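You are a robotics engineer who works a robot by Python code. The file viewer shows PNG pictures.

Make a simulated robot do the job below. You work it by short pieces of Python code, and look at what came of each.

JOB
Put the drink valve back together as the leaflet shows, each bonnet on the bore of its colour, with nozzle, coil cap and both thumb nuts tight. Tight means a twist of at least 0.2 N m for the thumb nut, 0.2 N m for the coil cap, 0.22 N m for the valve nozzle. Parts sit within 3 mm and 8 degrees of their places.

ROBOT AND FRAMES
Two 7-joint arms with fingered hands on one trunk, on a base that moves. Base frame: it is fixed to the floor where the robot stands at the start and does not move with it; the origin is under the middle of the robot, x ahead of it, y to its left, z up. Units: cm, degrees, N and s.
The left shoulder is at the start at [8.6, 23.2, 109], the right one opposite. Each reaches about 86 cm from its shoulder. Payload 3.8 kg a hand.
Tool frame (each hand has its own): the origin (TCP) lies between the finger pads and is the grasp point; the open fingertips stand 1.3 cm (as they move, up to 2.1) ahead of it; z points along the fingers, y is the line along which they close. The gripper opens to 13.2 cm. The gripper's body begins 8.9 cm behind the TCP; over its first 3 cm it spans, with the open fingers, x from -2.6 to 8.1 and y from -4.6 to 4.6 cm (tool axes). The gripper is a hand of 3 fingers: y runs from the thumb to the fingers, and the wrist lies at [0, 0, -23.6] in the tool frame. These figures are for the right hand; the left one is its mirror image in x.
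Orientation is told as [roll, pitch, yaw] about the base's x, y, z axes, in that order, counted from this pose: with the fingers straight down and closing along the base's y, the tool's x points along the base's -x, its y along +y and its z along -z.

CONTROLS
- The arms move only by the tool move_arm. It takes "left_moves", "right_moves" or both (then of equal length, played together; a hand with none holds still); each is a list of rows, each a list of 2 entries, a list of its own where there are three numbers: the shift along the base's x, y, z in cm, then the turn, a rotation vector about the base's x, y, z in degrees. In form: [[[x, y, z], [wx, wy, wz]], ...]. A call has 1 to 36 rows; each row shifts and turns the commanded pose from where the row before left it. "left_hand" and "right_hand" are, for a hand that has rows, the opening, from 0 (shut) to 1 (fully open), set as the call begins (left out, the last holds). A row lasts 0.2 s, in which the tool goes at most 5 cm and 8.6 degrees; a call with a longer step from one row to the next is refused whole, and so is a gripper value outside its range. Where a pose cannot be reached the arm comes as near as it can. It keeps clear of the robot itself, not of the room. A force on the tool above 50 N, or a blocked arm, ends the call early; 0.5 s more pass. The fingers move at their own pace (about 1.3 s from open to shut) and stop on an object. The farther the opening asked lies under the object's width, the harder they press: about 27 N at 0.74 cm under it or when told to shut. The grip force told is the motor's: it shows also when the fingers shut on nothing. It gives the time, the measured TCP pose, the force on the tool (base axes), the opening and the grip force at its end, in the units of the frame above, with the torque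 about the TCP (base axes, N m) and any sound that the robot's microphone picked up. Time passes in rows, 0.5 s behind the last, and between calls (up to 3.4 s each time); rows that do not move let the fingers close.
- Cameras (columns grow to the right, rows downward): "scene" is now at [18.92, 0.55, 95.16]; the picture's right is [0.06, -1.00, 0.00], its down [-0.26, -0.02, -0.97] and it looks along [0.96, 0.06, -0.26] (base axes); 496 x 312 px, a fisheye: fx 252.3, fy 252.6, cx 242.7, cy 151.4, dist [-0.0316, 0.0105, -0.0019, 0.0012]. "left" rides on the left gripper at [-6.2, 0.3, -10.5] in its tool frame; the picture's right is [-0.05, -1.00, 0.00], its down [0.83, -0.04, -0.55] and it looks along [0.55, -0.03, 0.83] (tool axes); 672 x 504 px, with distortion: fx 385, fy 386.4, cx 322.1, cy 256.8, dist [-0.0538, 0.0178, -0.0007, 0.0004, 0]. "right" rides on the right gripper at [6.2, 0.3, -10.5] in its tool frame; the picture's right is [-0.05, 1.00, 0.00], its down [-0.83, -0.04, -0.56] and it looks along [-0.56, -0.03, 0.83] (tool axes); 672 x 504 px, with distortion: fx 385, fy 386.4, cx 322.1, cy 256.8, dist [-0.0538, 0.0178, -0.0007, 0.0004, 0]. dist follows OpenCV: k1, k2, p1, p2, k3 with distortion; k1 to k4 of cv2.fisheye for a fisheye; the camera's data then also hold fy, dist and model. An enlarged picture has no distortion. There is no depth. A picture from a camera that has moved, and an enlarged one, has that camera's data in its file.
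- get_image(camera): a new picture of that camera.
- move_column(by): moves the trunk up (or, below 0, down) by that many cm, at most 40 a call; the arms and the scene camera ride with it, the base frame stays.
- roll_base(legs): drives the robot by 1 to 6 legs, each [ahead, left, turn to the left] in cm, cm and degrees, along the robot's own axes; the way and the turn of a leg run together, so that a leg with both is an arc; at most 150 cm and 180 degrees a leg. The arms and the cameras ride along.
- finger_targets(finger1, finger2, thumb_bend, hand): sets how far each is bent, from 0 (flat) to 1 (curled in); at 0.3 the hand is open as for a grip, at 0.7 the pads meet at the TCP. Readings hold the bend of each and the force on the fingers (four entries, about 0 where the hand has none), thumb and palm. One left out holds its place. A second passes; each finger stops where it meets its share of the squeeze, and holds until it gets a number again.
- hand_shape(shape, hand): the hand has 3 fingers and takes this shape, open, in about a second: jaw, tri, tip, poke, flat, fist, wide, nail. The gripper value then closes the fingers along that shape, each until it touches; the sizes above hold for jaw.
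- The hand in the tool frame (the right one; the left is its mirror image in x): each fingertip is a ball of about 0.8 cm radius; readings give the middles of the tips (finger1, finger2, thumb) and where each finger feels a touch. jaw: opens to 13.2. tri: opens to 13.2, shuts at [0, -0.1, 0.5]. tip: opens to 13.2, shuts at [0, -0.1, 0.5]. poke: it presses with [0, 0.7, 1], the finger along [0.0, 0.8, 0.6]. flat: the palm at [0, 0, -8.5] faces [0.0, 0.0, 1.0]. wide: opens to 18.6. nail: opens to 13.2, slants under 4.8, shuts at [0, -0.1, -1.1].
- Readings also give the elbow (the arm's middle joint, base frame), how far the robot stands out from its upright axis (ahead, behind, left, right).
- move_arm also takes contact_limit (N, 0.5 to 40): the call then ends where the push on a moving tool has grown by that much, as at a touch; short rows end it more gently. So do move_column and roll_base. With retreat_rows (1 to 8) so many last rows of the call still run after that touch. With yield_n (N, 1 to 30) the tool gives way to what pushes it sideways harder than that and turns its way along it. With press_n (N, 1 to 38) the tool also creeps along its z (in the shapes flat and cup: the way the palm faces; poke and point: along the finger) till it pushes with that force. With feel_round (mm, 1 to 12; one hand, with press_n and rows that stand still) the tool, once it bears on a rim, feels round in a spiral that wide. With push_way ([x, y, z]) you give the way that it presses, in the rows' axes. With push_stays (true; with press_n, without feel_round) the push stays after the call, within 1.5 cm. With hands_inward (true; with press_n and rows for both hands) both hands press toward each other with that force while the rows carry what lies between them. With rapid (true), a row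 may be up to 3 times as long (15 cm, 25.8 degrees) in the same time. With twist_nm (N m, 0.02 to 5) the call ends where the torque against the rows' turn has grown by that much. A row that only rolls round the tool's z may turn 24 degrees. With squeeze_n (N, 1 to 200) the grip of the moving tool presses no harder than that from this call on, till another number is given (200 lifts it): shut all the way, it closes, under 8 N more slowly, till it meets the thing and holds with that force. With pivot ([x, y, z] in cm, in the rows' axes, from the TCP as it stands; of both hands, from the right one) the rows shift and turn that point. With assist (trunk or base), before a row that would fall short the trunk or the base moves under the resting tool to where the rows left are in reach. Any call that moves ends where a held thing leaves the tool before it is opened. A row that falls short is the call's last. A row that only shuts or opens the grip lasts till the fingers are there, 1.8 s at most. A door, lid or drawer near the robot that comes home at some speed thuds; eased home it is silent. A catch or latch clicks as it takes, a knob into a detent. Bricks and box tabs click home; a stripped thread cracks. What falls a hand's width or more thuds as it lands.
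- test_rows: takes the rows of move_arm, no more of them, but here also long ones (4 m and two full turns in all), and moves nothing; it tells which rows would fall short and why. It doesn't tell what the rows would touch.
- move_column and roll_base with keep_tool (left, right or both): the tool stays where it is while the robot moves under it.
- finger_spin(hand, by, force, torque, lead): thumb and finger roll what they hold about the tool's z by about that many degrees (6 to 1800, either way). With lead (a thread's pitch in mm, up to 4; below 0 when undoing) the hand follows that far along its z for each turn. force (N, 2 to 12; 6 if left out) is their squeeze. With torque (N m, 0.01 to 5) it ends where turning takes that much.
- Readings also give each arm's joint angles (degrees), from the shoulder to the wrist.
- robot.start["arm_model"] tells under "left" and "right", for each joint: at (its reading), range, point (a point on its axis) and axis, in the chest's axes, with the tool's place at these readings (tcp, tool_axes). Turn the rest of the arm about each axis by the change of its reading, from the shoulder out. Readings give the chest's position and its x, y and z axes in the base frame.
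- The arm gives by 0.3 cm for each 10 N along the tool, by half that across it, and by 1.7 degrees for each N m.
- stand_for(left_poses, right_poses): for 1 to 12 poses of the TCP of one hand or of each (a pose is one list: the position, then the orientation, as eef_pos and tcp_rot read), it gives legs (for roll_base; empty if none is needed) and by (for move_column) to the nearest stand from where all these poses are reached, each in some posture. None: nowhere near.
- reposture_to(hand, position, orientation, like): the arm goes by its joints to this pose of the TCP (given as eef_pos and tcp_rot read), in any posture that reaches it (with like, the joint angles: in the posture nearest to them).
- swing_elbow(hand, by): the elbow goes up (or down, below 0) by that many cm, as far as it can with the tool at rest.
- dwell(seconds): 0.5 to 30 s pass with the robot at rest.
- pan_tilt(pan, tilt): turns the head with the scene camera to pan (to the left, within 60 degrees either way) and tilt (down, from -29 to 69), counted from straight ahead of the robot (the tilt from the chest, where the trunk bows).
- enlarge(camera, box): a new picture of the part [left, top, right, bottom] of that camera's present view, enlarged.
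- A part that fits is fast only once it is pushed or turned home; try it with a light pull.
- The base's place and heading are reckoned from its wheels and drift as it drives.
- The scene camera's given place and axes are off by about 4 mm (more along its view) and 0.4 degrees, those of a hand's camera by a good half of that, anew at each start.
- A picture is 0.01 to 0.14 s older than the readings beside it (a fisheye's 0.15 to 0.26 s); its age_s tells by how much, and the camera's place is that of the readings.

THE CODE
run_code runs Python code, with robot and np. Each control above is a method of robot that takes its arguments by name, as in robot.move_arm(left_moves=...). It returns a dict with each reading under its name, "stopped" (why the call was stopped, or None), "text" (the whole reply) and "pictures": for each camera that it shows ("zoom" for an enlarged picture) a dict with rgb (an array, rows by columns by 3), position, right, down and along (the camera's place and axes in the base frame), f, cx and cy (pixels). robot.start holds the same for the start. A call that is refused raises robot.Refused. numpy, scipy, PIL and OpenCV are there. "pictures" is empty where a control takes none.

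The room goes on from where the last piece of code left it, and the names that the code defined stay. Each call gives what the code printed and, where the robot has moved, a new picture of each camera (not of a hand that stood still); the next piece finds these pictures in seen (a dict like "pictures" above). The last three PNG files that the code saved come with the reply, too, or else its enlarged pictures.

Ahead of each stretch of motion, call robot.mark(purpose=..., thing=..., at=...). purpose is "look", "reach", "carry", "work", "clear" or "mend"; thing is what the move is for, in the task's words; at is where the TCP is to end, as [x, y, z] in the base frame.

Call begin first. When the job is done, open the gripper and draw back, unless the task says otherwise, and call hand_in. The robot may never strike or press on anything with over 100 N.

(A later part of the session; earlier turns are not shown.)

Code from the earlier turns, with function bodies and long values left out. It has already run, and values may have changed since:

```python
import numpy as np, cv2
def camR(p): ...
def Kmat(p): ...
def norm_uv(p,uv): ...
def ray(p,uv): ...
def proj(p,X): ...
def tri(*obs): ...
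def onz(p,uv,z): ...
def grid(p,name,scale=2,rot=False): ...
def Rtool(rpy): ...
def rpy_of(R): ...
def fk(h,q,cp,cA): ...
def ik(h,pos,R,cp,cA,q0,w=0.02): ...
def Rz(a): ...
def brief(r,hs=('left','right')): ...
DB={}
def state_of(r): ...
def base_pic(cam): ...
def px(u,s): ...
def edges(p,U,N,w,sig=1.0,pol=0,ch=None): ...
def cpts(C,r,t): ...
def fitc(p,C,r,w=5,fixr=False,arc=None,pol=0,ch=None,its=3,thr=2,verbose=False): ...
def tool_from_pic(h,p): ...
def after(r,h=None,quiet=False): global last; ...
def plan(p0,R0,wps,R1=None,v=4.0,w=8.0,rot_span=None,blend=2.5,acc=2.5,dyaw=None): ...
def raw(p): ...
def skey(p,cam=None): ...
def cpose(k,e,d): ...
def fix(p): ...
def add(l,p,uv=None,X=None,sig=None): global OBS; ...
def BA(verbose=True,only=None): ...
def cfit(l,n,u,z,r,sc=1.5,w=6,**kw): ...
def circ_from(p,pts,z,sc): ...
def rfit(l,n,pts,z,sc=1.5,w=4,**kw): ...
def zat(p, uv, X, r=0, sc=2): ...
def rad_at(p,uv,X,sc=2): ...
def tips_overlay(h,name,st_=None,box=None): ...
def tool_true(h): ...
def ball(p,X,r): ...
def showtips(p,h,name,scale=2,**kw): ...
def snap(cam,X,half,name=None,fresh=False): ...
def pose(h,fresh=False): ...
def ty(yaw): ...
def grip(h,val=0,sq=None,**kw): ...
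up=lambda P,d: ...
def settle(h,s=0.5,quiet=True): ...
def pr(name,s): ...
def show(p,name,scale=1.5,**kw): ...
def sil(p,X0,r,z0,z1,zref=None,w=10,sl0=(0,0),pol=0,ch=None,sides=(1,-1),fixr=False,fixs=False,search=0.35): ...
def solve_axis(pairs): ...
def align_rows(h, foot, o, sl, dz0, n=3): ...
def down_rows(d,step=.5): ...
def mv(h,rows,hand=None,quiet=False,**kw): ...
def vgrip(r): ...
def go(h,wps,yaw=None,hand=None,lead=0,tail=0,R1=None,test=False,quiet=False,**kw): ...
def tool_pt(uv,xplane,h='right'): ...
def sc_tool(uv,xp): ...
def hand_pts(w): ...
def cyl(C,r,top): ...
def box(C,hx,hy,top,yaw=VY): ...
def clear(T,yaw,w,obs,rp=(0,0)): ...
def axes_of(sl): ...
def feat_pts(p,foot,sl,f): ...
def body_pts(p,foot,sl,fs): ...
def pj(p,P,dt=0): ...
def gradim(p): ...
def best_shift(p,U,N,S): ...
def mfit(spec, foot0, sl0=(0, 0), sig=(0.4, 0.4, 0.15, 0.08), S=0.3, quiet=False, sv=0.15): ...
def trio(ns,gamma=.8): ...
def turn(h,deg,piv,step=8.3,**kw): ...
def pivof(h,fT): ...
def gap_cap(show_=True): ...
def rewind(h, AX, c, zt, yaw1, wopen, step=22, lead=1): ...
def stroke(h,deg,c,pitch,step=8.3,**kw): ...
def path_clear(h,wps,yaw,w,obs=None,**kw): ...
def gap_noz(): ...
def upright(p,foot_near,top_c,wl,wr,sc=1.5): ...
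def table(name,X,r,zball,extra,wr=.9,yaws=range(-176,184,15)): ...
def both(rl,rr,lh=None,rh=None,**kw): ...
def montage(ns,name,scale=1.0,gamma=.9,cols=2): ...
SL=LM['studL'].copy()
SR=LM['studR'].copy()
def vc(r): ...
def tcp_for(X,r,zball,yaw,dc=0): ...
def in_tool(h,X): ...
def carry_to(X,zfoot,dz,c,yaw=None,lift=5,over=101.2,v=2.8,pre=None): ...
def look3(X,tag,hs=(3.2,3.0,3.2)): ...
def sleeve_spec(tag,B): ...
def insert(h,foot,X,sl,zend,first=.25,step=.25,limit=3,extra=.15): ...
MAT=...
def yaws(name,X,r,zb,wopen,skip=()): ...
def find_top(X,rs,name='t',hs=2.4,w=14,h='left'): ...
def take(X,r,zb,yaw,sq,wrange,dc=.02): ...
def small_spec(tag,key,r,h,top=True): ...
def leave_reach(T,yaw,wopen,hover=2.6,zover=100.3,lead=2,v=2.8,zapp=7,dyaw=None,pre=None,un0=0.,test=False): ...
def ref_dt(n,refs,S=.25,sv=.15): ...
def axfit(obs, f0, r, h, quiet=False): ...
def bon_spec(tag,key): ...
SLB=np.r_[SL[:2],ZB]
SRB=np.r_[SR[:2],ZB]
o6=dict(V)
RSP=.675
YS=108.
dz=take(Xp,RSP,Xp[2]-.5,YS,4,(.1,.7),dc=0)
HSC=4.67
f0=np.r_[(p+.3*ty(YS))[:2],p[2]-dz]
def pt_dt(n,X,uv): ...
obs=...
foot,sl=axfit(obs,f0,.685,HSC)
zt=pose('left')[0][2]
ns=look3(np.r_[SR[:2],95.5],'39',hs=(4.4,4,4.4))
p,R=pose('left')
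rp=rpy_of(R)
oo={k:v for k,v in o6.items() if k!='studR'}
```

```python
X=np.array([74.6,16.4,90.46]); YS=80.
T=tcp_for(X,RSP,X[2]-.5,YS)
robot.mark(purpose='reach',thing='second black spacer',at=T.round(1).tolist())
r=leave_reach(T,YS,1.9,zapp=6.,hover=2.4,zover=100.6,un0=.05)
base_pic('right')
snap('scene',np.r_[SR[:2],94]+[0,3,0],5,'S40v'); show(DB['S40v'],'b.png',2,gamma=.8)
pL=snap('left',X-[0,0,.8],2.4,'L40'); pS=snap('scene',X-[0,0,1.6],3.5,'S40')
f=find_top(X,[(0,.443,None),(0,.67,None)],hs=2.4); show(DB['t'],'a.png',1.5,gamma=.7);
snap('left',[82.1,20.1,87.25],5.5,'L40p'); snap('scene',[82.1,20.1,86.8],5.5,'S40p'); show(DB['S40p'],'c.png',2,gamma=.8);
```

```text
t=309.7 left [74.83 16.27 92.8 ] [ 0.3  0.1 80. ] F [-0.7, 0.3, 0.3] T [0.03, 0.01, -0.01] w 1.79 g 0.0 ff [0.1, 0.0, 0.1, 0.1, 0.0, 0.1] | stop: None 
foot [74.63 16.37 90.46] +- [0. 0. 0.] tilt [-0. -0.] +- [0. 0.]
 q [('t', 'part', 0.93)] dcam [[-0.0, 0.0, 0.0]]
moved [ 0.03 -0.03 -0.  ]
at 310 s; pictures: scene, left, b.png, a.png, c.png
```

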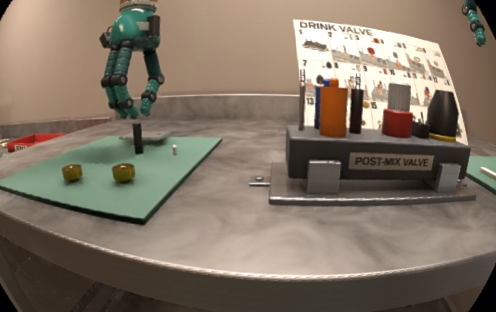

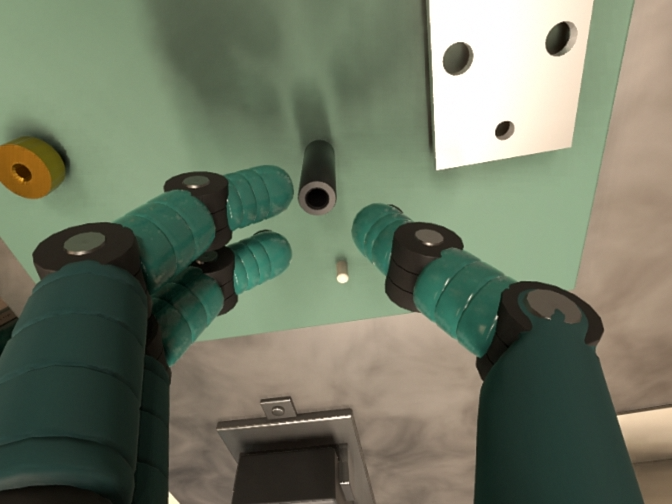

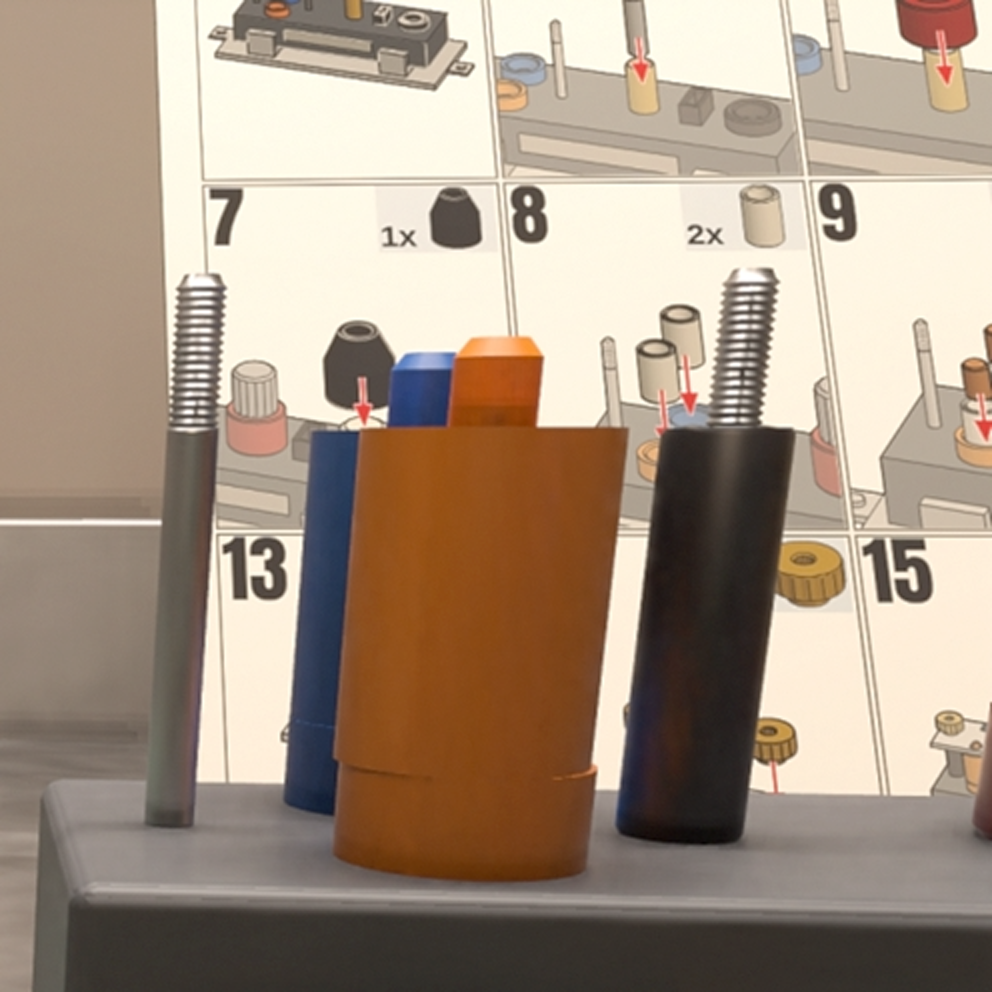

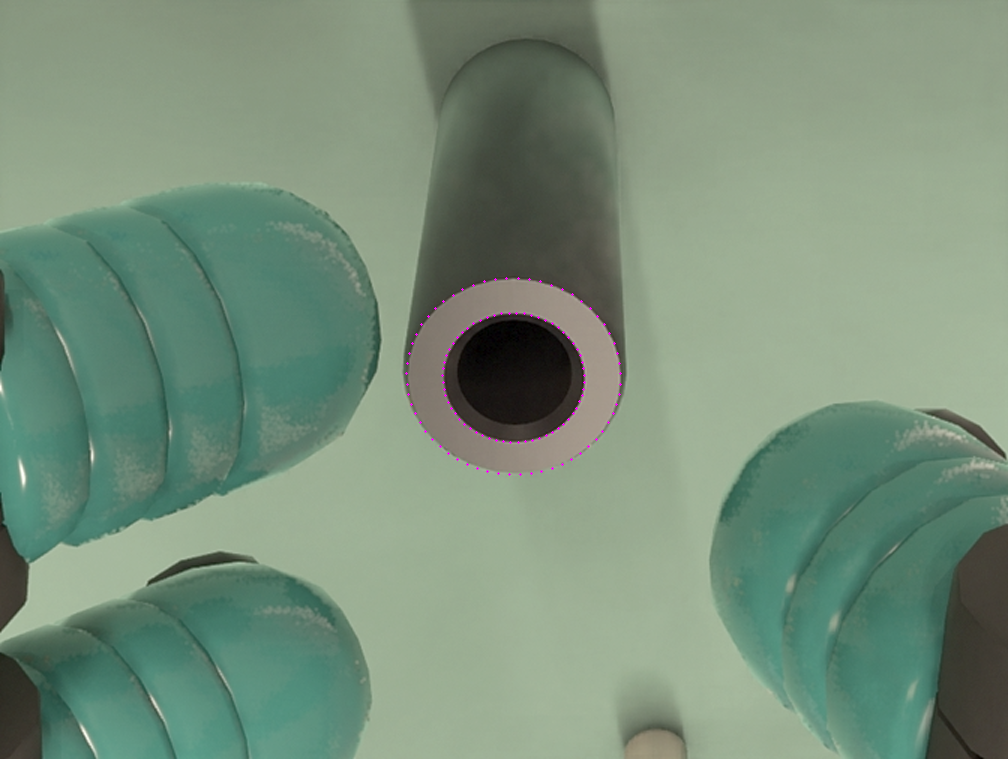

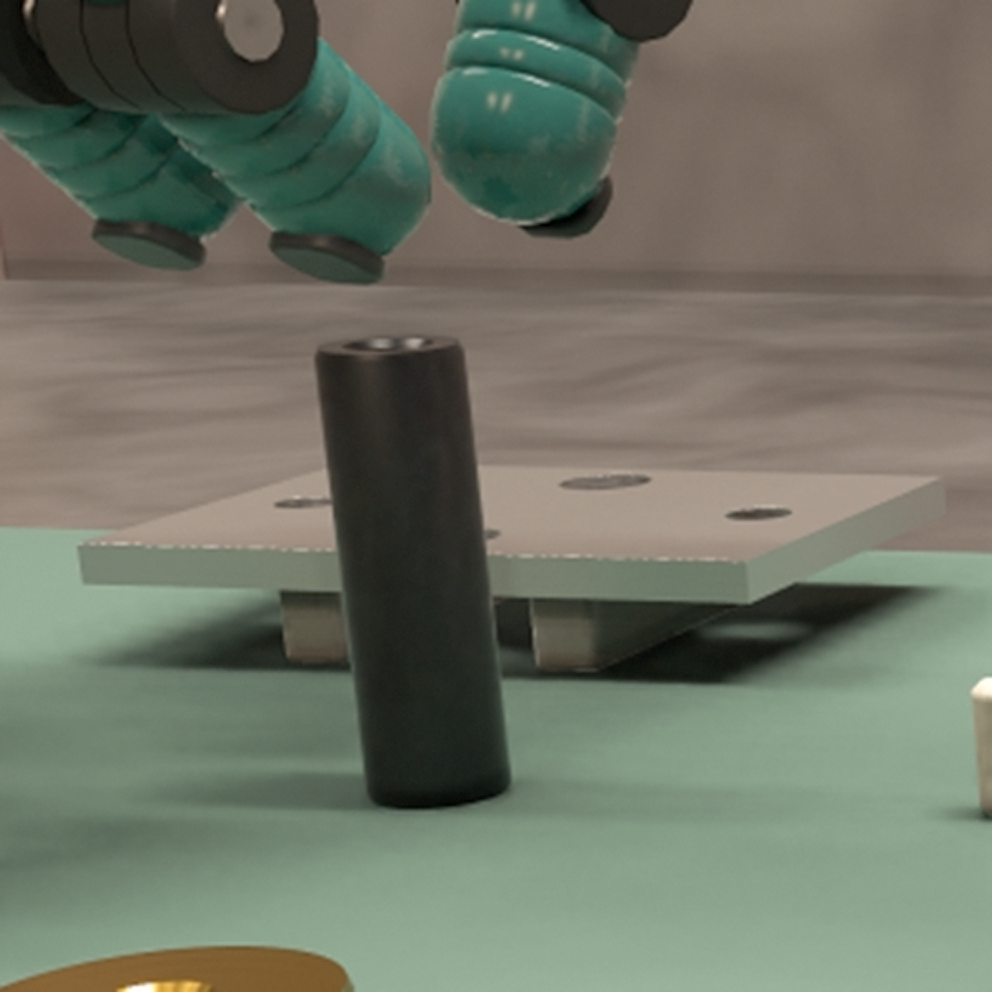

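```python
Xp=f.copy()
dz=take(Xp,RSP,Xp[2]-.5,YS,4,(.1,.7),dc=0); print(dz)
MAT.pop('spacerB'); MAT['pegA']=cyl([75.03,10.18],.3,87.5); MAT['pegB']=cyl(Xp,.3,87.5)
robot.mark(purpose='carry',thing='second black spacer onto the left stud',at=[69.6,-7.3,97.1])
r=carry_to(SL,97.42+.45,dz,.32,yaw=YS,lift=6,over=103.5)
p,R=pose('left'); f0=np.r_[(p+.32*ty(YS))[:2],p[2]-dz]
ns=look3(f0+[0,0,1.2],'41',hs=(3.4,3.2,3.6)); trio(ns)
```

```text
t=311.4 left [75.   16.29 90.42] [-0.   0.1 80. ] F [0.1, 0.6, 0.5] T [0.02, -0.01, 0.06] w 1.79 g 0.1 ff [0.1, 0.1, 0.1, 0.0, 0.1, 0.1] | stop: None 
t=312.5 left [75.01 16.29 90.43] [-0.   0.1 80. ] F [0.8, 0.3, -0.5] T [0.0, 0.01, 0.0] w 0.48 g 3.8 ff [1.6, 2.0, 0.0, 0.0, 3.2, 0.0] | stop: None 
  tips [[-1.22, 1.05, 0.54], [1.13, 0.86, 0.48], [0.05, -1.05, 0.42]] [('left_touch', [[-0.68, 0.73, 0.52], [0.64, 0.64, 0.51], [-0.02, -0.41, 0.38]])]
4.662297576117439
t=315.9 left [ 69.61  -7.26 102.62] [-0.   0.1 79.9] F [0.2, -0.9, -0.7] T [-0.06, 0.03, 0.03] w 0.2 g 3.7 ff [2.0, 2.3, 0.0, 0.1, 4.2, 0.0] | stop: None
at 316 s; pictures: scene, left, a.png, b.png, c.png
```

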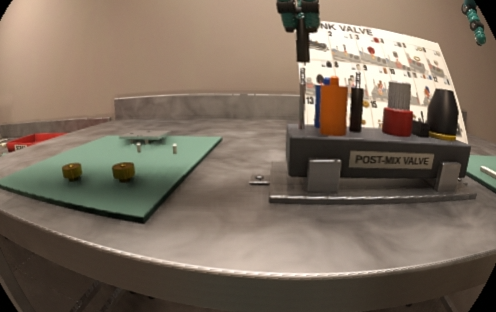

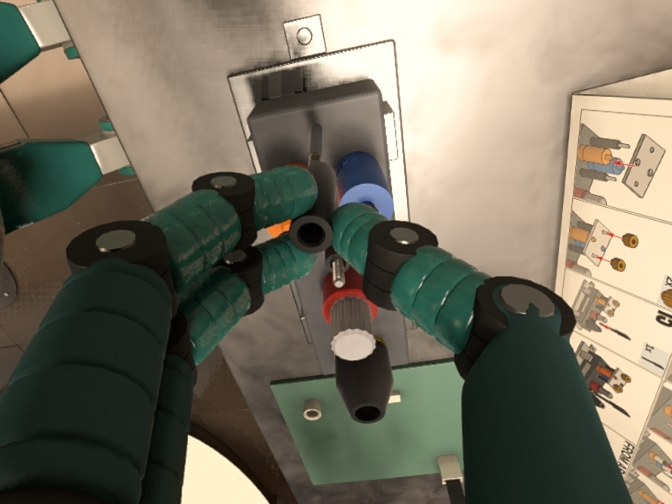

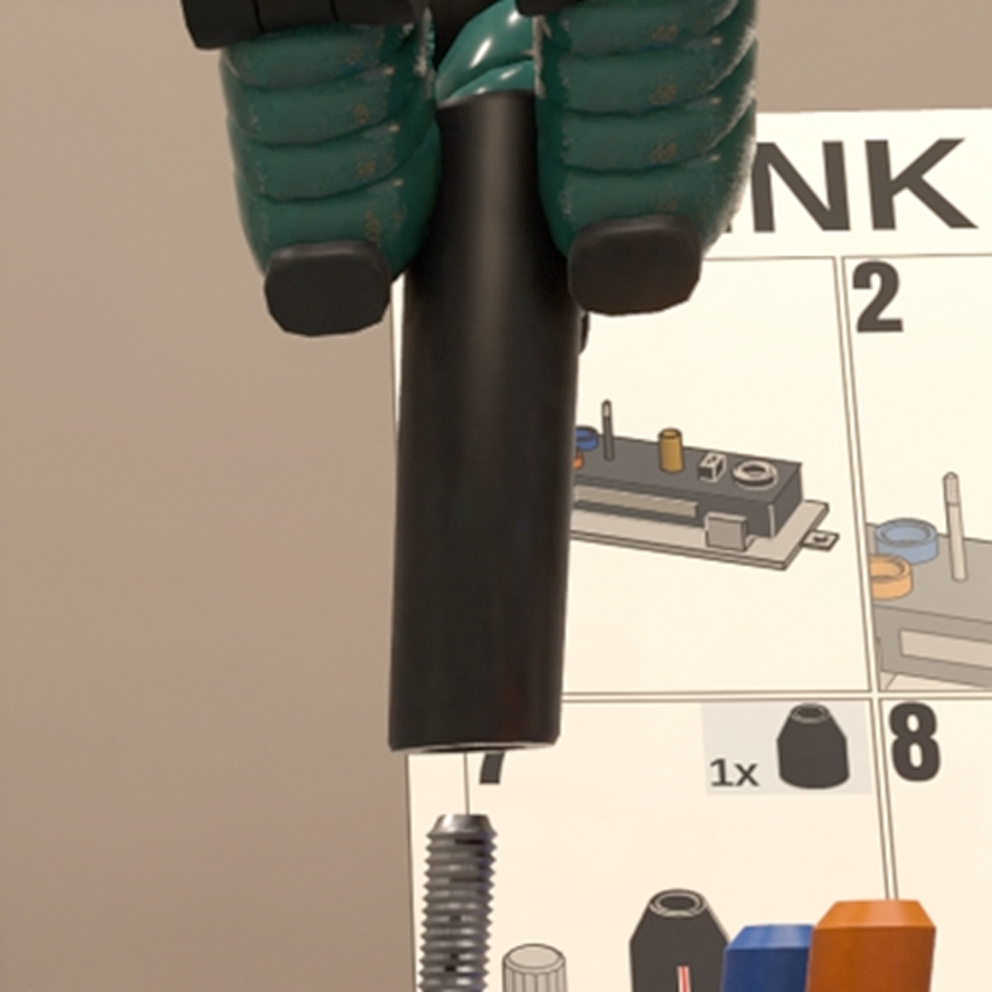

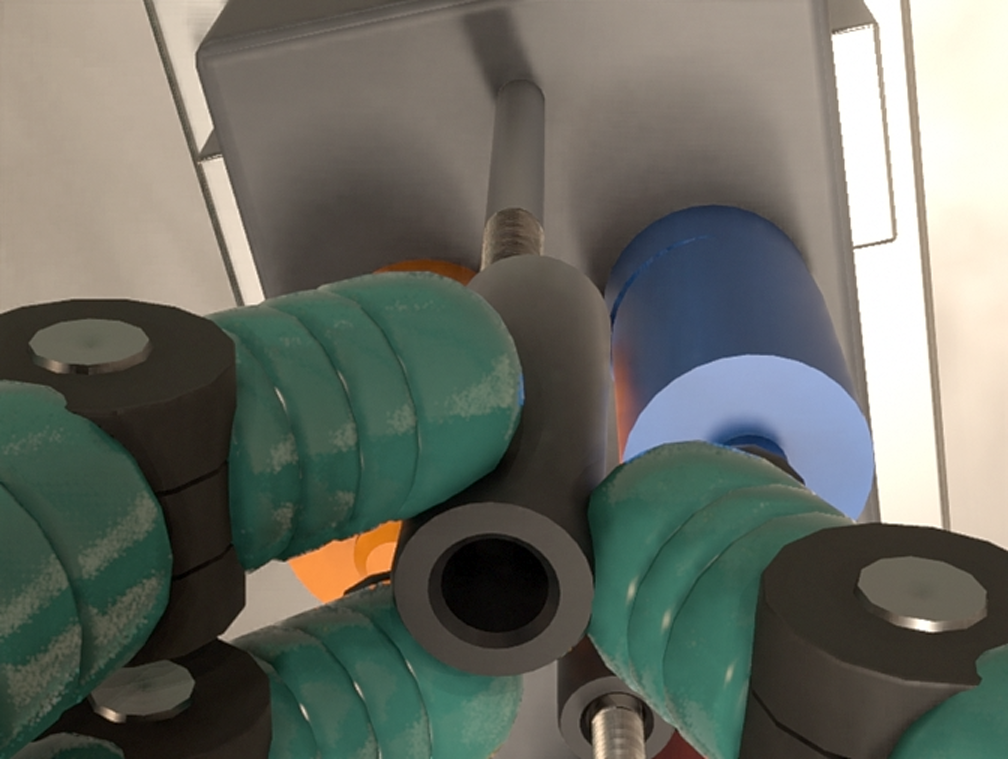

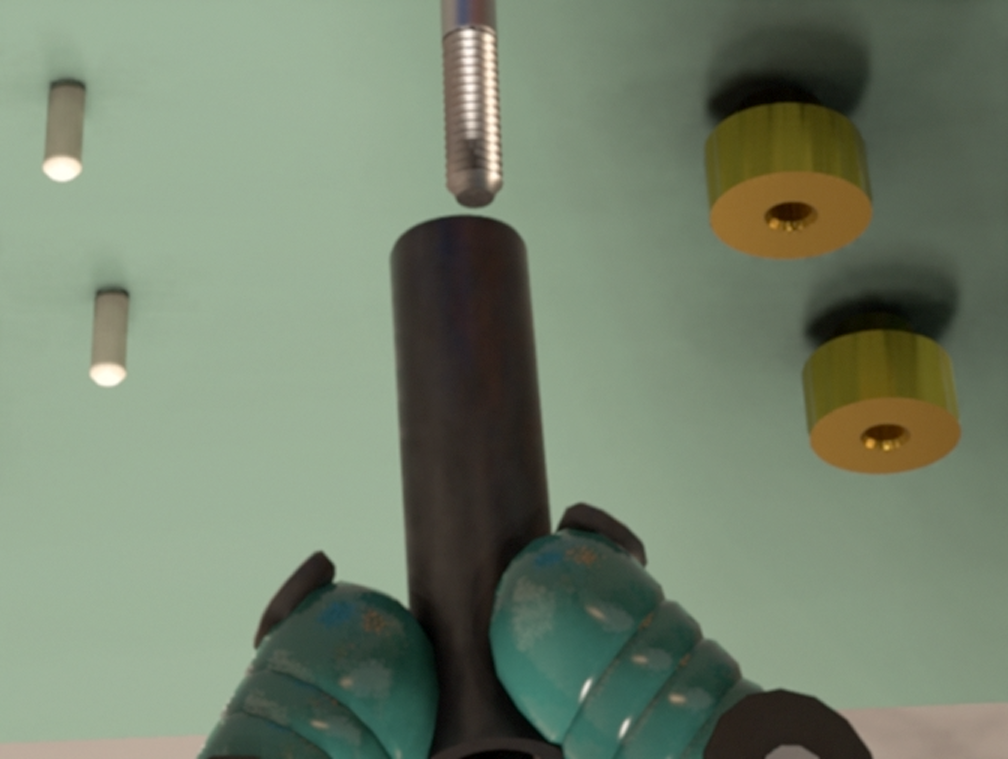

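```python
pt_dt('S41',SL,(464,816)); pt_dt('R41',SL,(475,198))
ref_dt('L41',[(SLB,[('s',.3,.5,4.4),('c',4.61,.31,[(-60,60)])])])
obs=[('S41',('p',0),(473,746)),('S41','s',(388,735)),('S41','s',(403,340)),('S41','s',(560,730)),('S41','s',(577,370)),
     ('R41','s',(391,262)),('R41','s',(409,600)),('R41','s',(527,255)),('R41','s',(551,530)),('L41',('p',HSC),(493,588)),('L41','s',(611,335))]
foot,sl=axfit(obs,f0,.685,HSC); print((foot-SL).round(3)); trio(ns)
```

```text
S41 dt [ 0.   -0.01 -0.04]
R41 dt [-0.01 -0.   -0.01]
L41 dt [0.01 0.04 0.  ] q 0.9
foot [69.485 -7.287 97.985] +- [0.01 0.01 0.01] tilt [-2.59  1.43] +- [0.2 0.2] res [ 0.   -0.   -0.    0.01 -0.    0.01  0.   -0.01  0.01  0.01  0.    0.   -0.    0.    0.02]
[ 0.197 -0.045  0.566]
at 316 s; pictures: a.png, b.png, c.png
```

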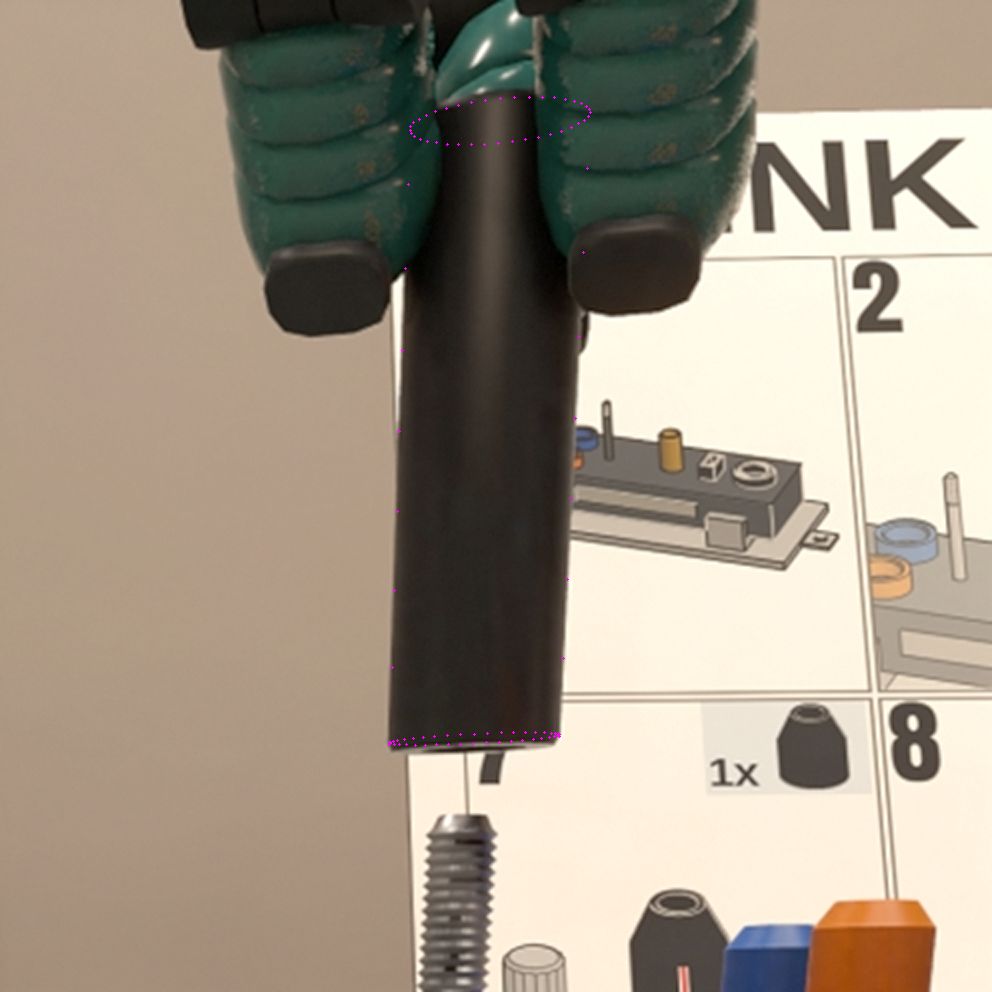

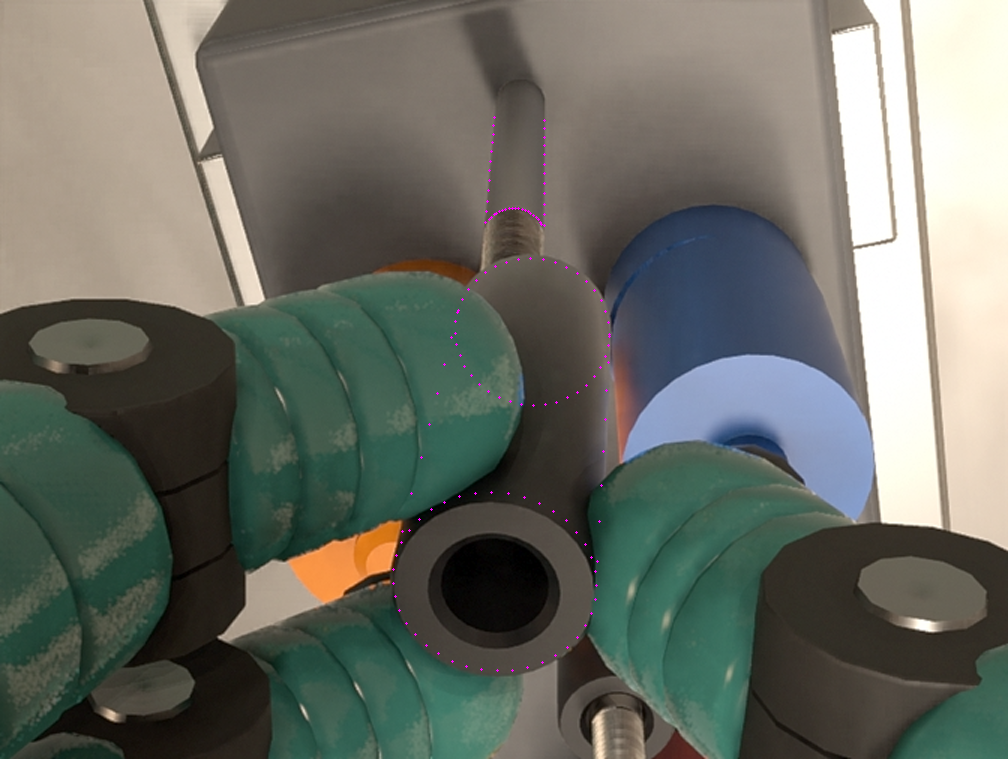

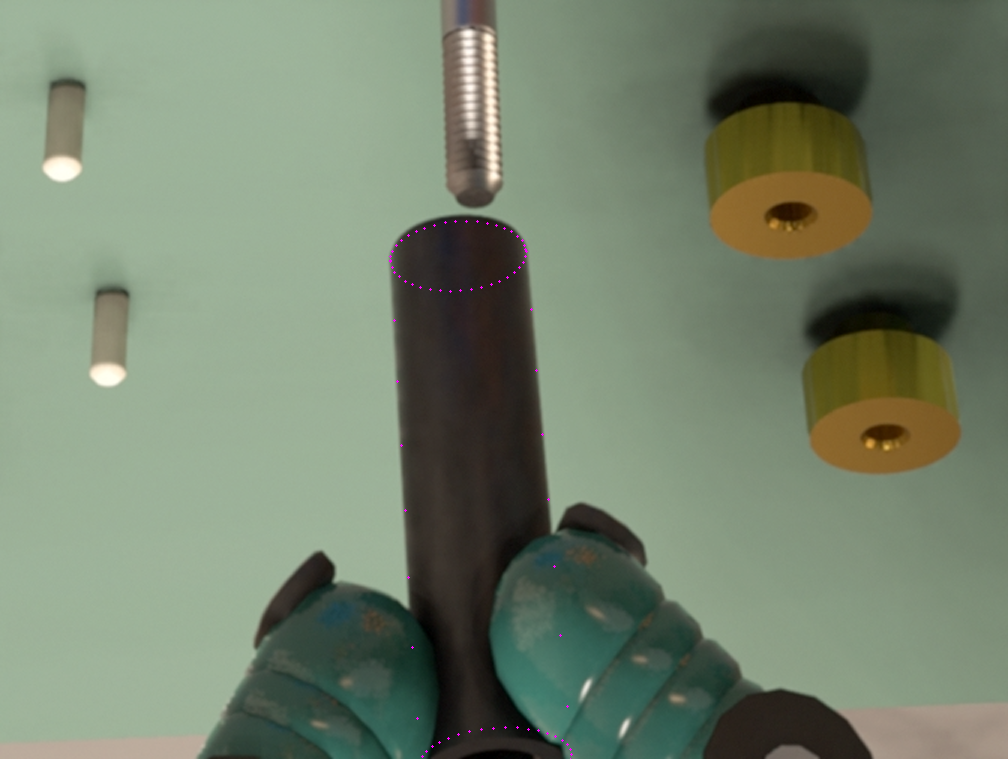

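```python
zt=pose('left')[0][2]
r=insert('left',foot,SL,sl,foot[2]-(zt-97.15),first=.25,step=.45,limit=2.5,extra=0)
base_pic('right')
ns=look3(np.r_[SL[:2],95.5],'42',hs=(4.4,4,4.4)); trio(ns)
p,R=pose('left'); rp=rpy_of(R); oo={k:v for k,v in o6.items() if k!='studL'}; print([(w,clear(p,rp[2],w,oo,rp[:2])) for w in (.4,1.7,3,4,5,6,7,8,9,10.5)])
```

```text
t=317.4 left [ 69.5   -7.34 101.93] [ 2.9 -1.  80. ] F [-0.6, -0.9, -0.1] T [-0.01, -0.03, 0.0] w 0.16 g 4.0 ff [2.5, 2.8, 0.0, 0.0, 4.6, 0.1] | stop: stopped in row 5 (left hand): the force on the tool changed by as much as was asked; the commanded pose now lies on the row's line, as far along as the tool got 
sank 0.69 of 5.47
[(0.4, (4.21, 'op')), (1.7, (4.25, 'bp')), (3, (4.22, 'bp')), (4, (4.26, 'bp')), (5, (4.31, 'bp')), (6, (4.39, 'bp')), (7, (4.51, 'bp')), (8, (4.67, 'bp')), (9, (4.87, 'bp')), (10.5, (5.22, 'bp'))]
at 317 s; pictures: scene, left, a.png, b.png, c.png
```

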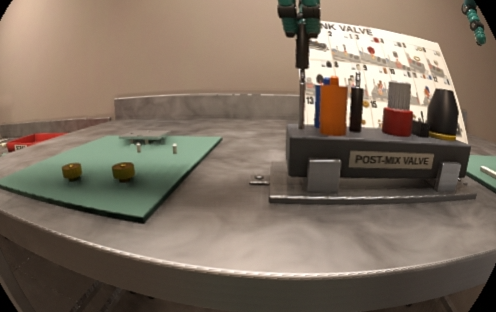

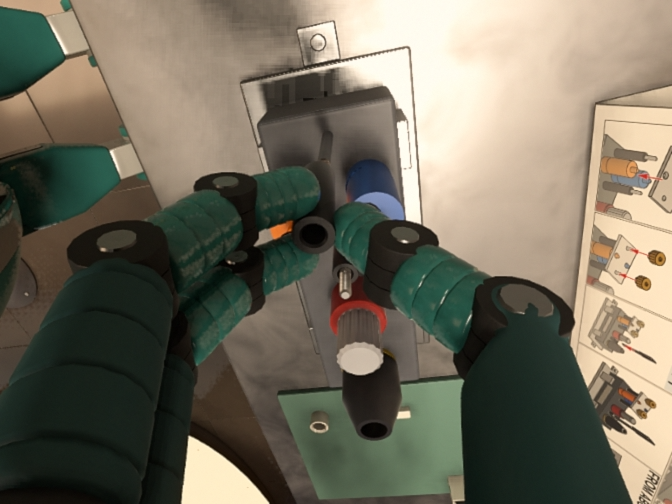

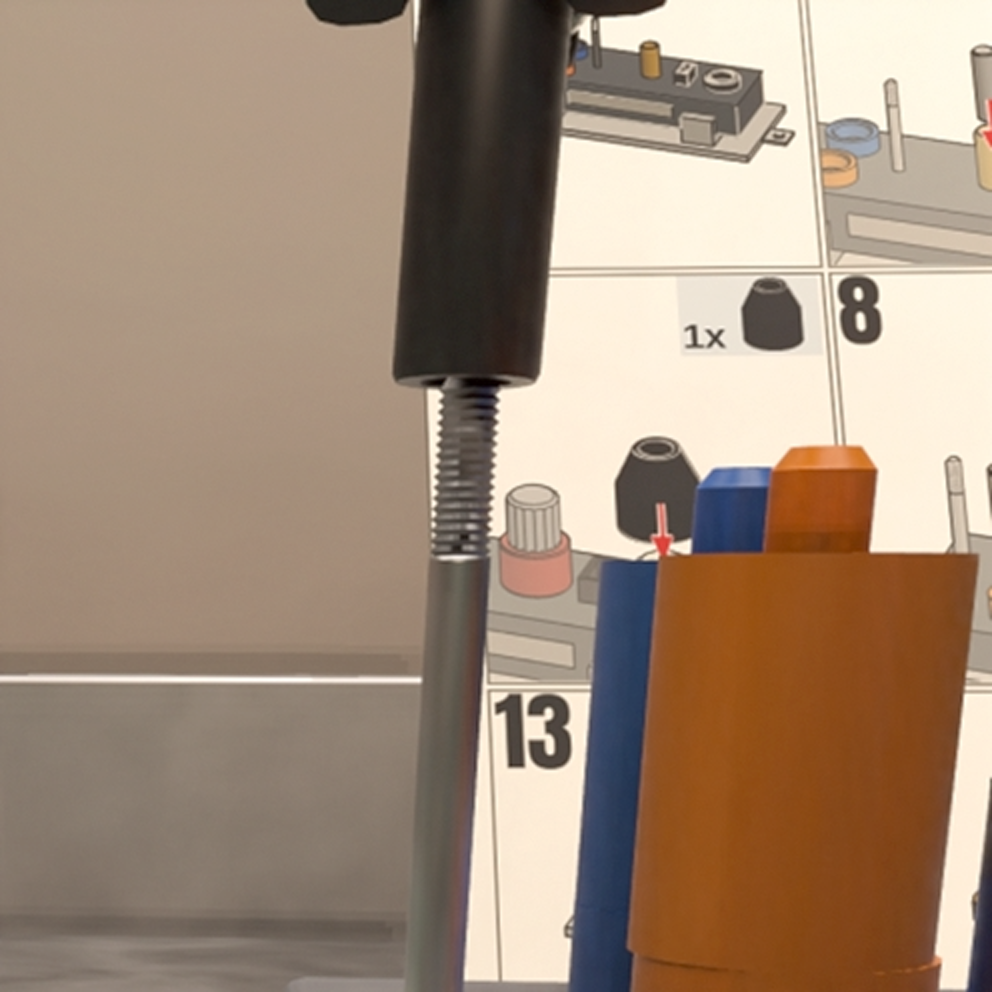

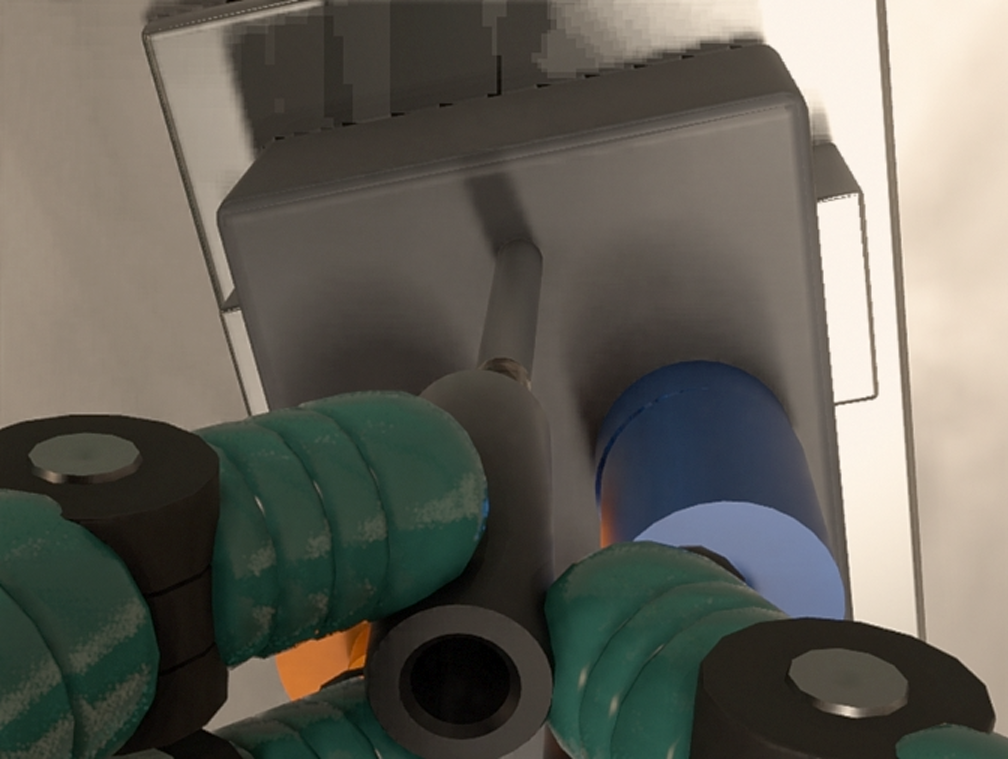

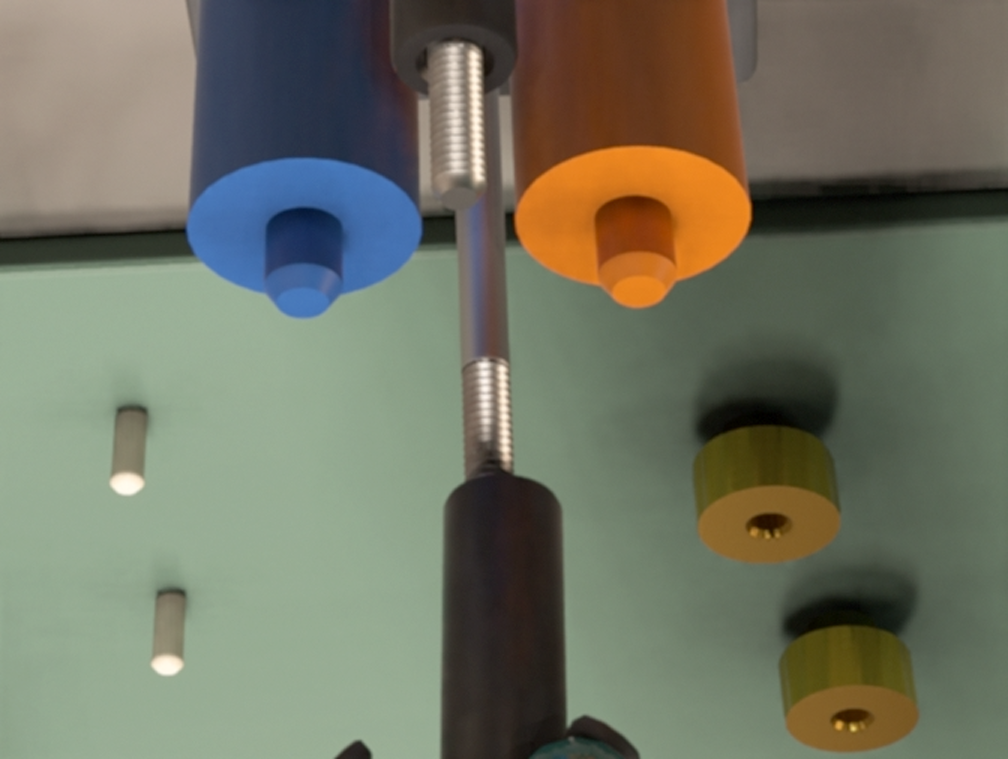

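```python
p,R=pose('left'); f0=np.r_[SL[:2],97.3]
ns=look3(f0+[0,0,1.0],'43',hs=(3.4,3.2,3.6)); trio(ns)
```

```text
at 317 s; pictures: a.png, b.png, c.png
```

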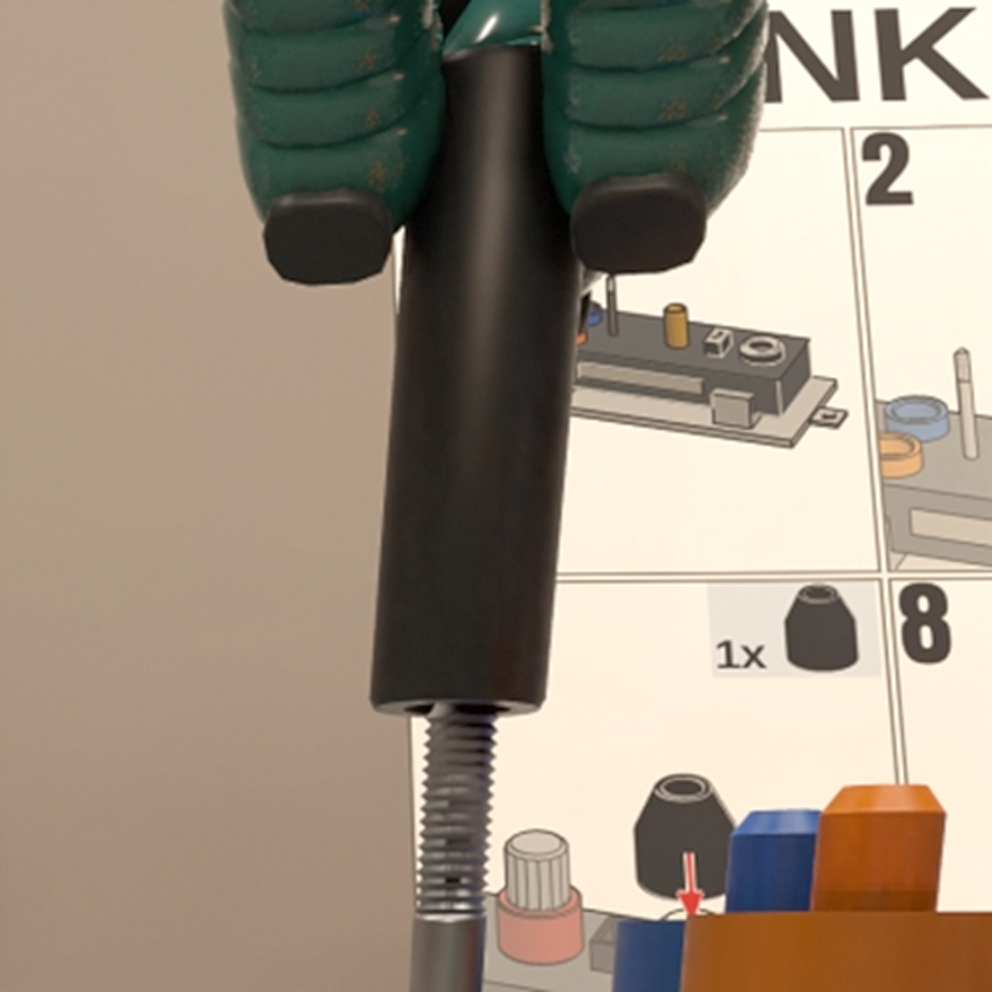

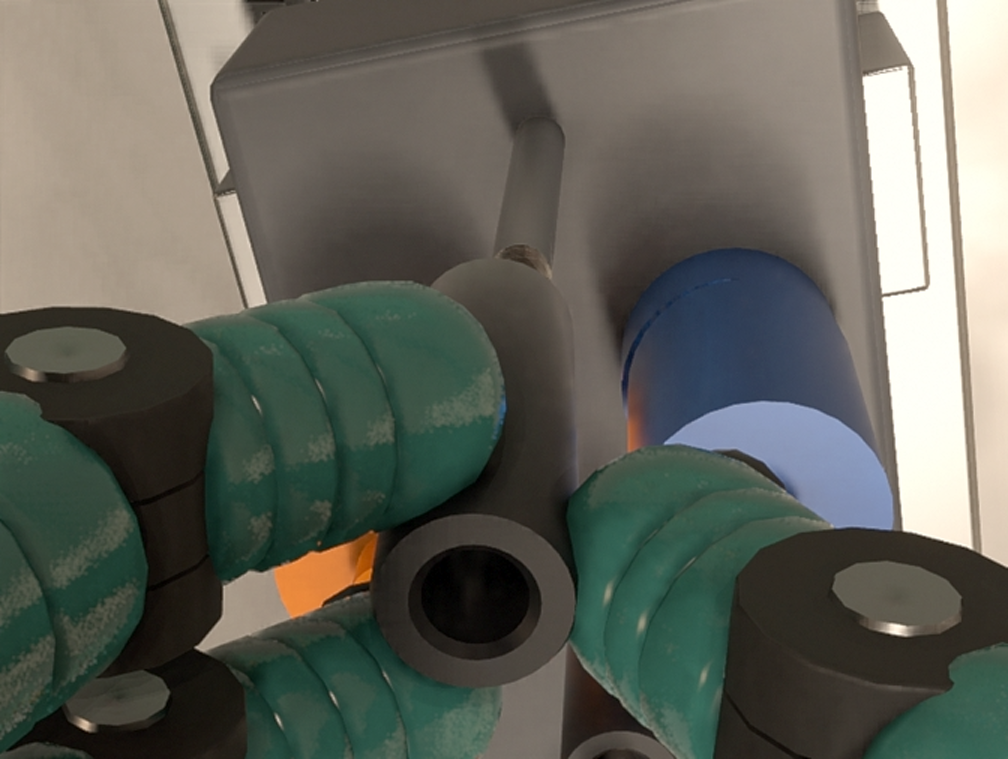

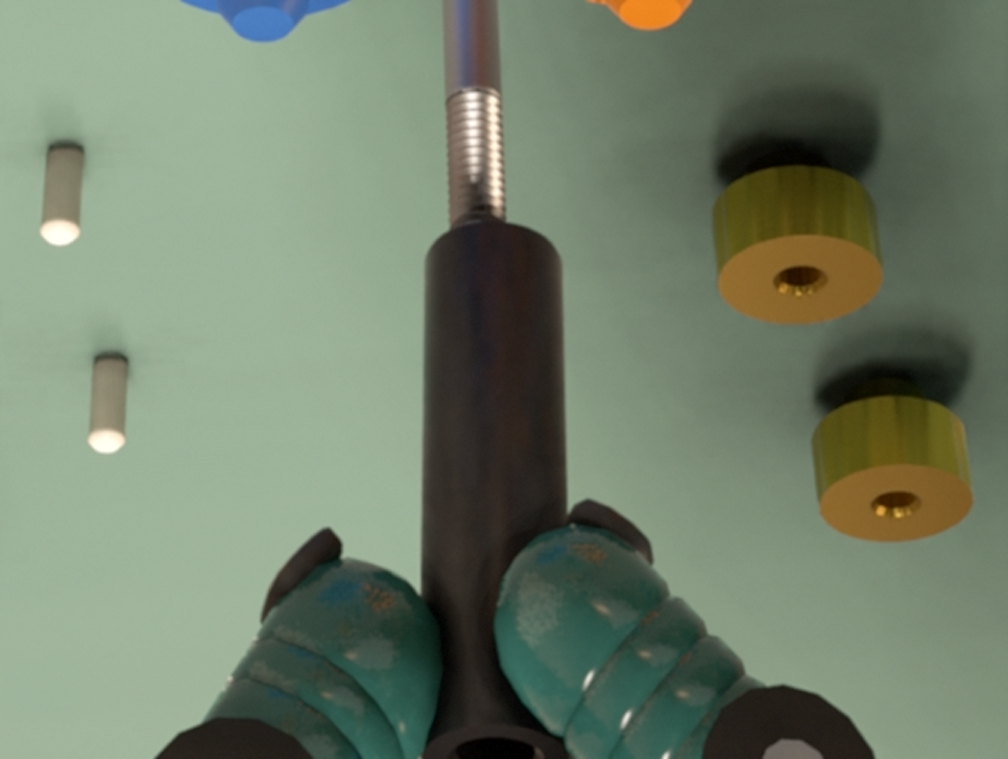

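```python
pt_dt('S43',np.r_[SL[:2],95.65],(448,916)); pt_dt('R43',np.r_[SL[:2],95.65],(473,100))
ref_dt('L43',[(SLB,[('s',.3,.5,4.4),('c',4.61,.31,[(-60,60)])])])
obs=[('S43',('p',0),(457,707)),('S43','s',(370,695)),('S43','s',(402,270)),('S43','s',(545,690)),('S43','s',(576,340)),
     ('R43','s',(425,270)),('R43','s',(421,580)),('R43','s',(562,270)),('R43','s',(567,500)),('L43',('p',HSC),(474,600)),('L43','s',(574,335))]
foot,sl=axfit(obs,f0,.685,HSC); print((foot-SL).round(3))
```

```text
S43 dt [-0.   -0.05 -0.1 ]
R43 dt [-0.06 -0.02 -0.03]
L43 dt [ 0.07  0.06 -0.01] q 0.9
foot [69.143 -7.199 97.281] +- [0.01 0.01 0.01] tilt [ 1.71 -1.04] +- [0.2 0.2] res [ 0.    0.   -0.    0.01  0.   -0.    0.01 -0.01  0.    0.02  0.01 -0.   -0.    0.    0.02]
[-0.145  0.043 -0.138]
at 317 s; pictures: none, as the robot has not moved
```

```python
zt=pose('left')[0][2]
rows=align_rows('left',foot,(foot-SL)[:2]*.9,sl*.8,0.0,2)+down_rows(.3,.15)+down_rows(zt-97.15-.3,.45)
r=mv('left',rows,contact_limit=2.5)
base_pic('right')
ns=look3(np.r_[SL[:2],95.5],'44',hs=(4.4,4,4.4)); trio(ns)
p,R=pose('left'); rp=rpy_of(R); oo={k:v for k,v in o6.items() if k!='studL'}; print([(w,clear(p,rp[2],w,oo,rp[:2])) for w in (.4,1.7,3,4,5,6,7,8,9,10.5)])
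```

```text
t=320.5 left [69.58 -7.33 97.19] [ 1.5 -0.5 80. ] F [0.4, -0.6, -0.1] T [-0.01, 0.01, -0.01] w 0.07 g 3.9 ff [2.8, 2.8, 0.1, 0.0, 4.6, 0.0] | stop: None 
[(0.4, (0.5, 'ob')), (1.7, (0.51, 'ob')), (3, (0.6, 'bb')), (4, (0.65, 'bb')), (5, (0.77, 'bb')), (6, (0.96, 'bb')), (7, (1.22, 'bb')), (8, (1.53, 'bb')), (9, (1.88, 'bb')), (10.5, (2.46, 'bb'))]
at 321 s; pictures: scene, left, a.png, b.png, c.png
```

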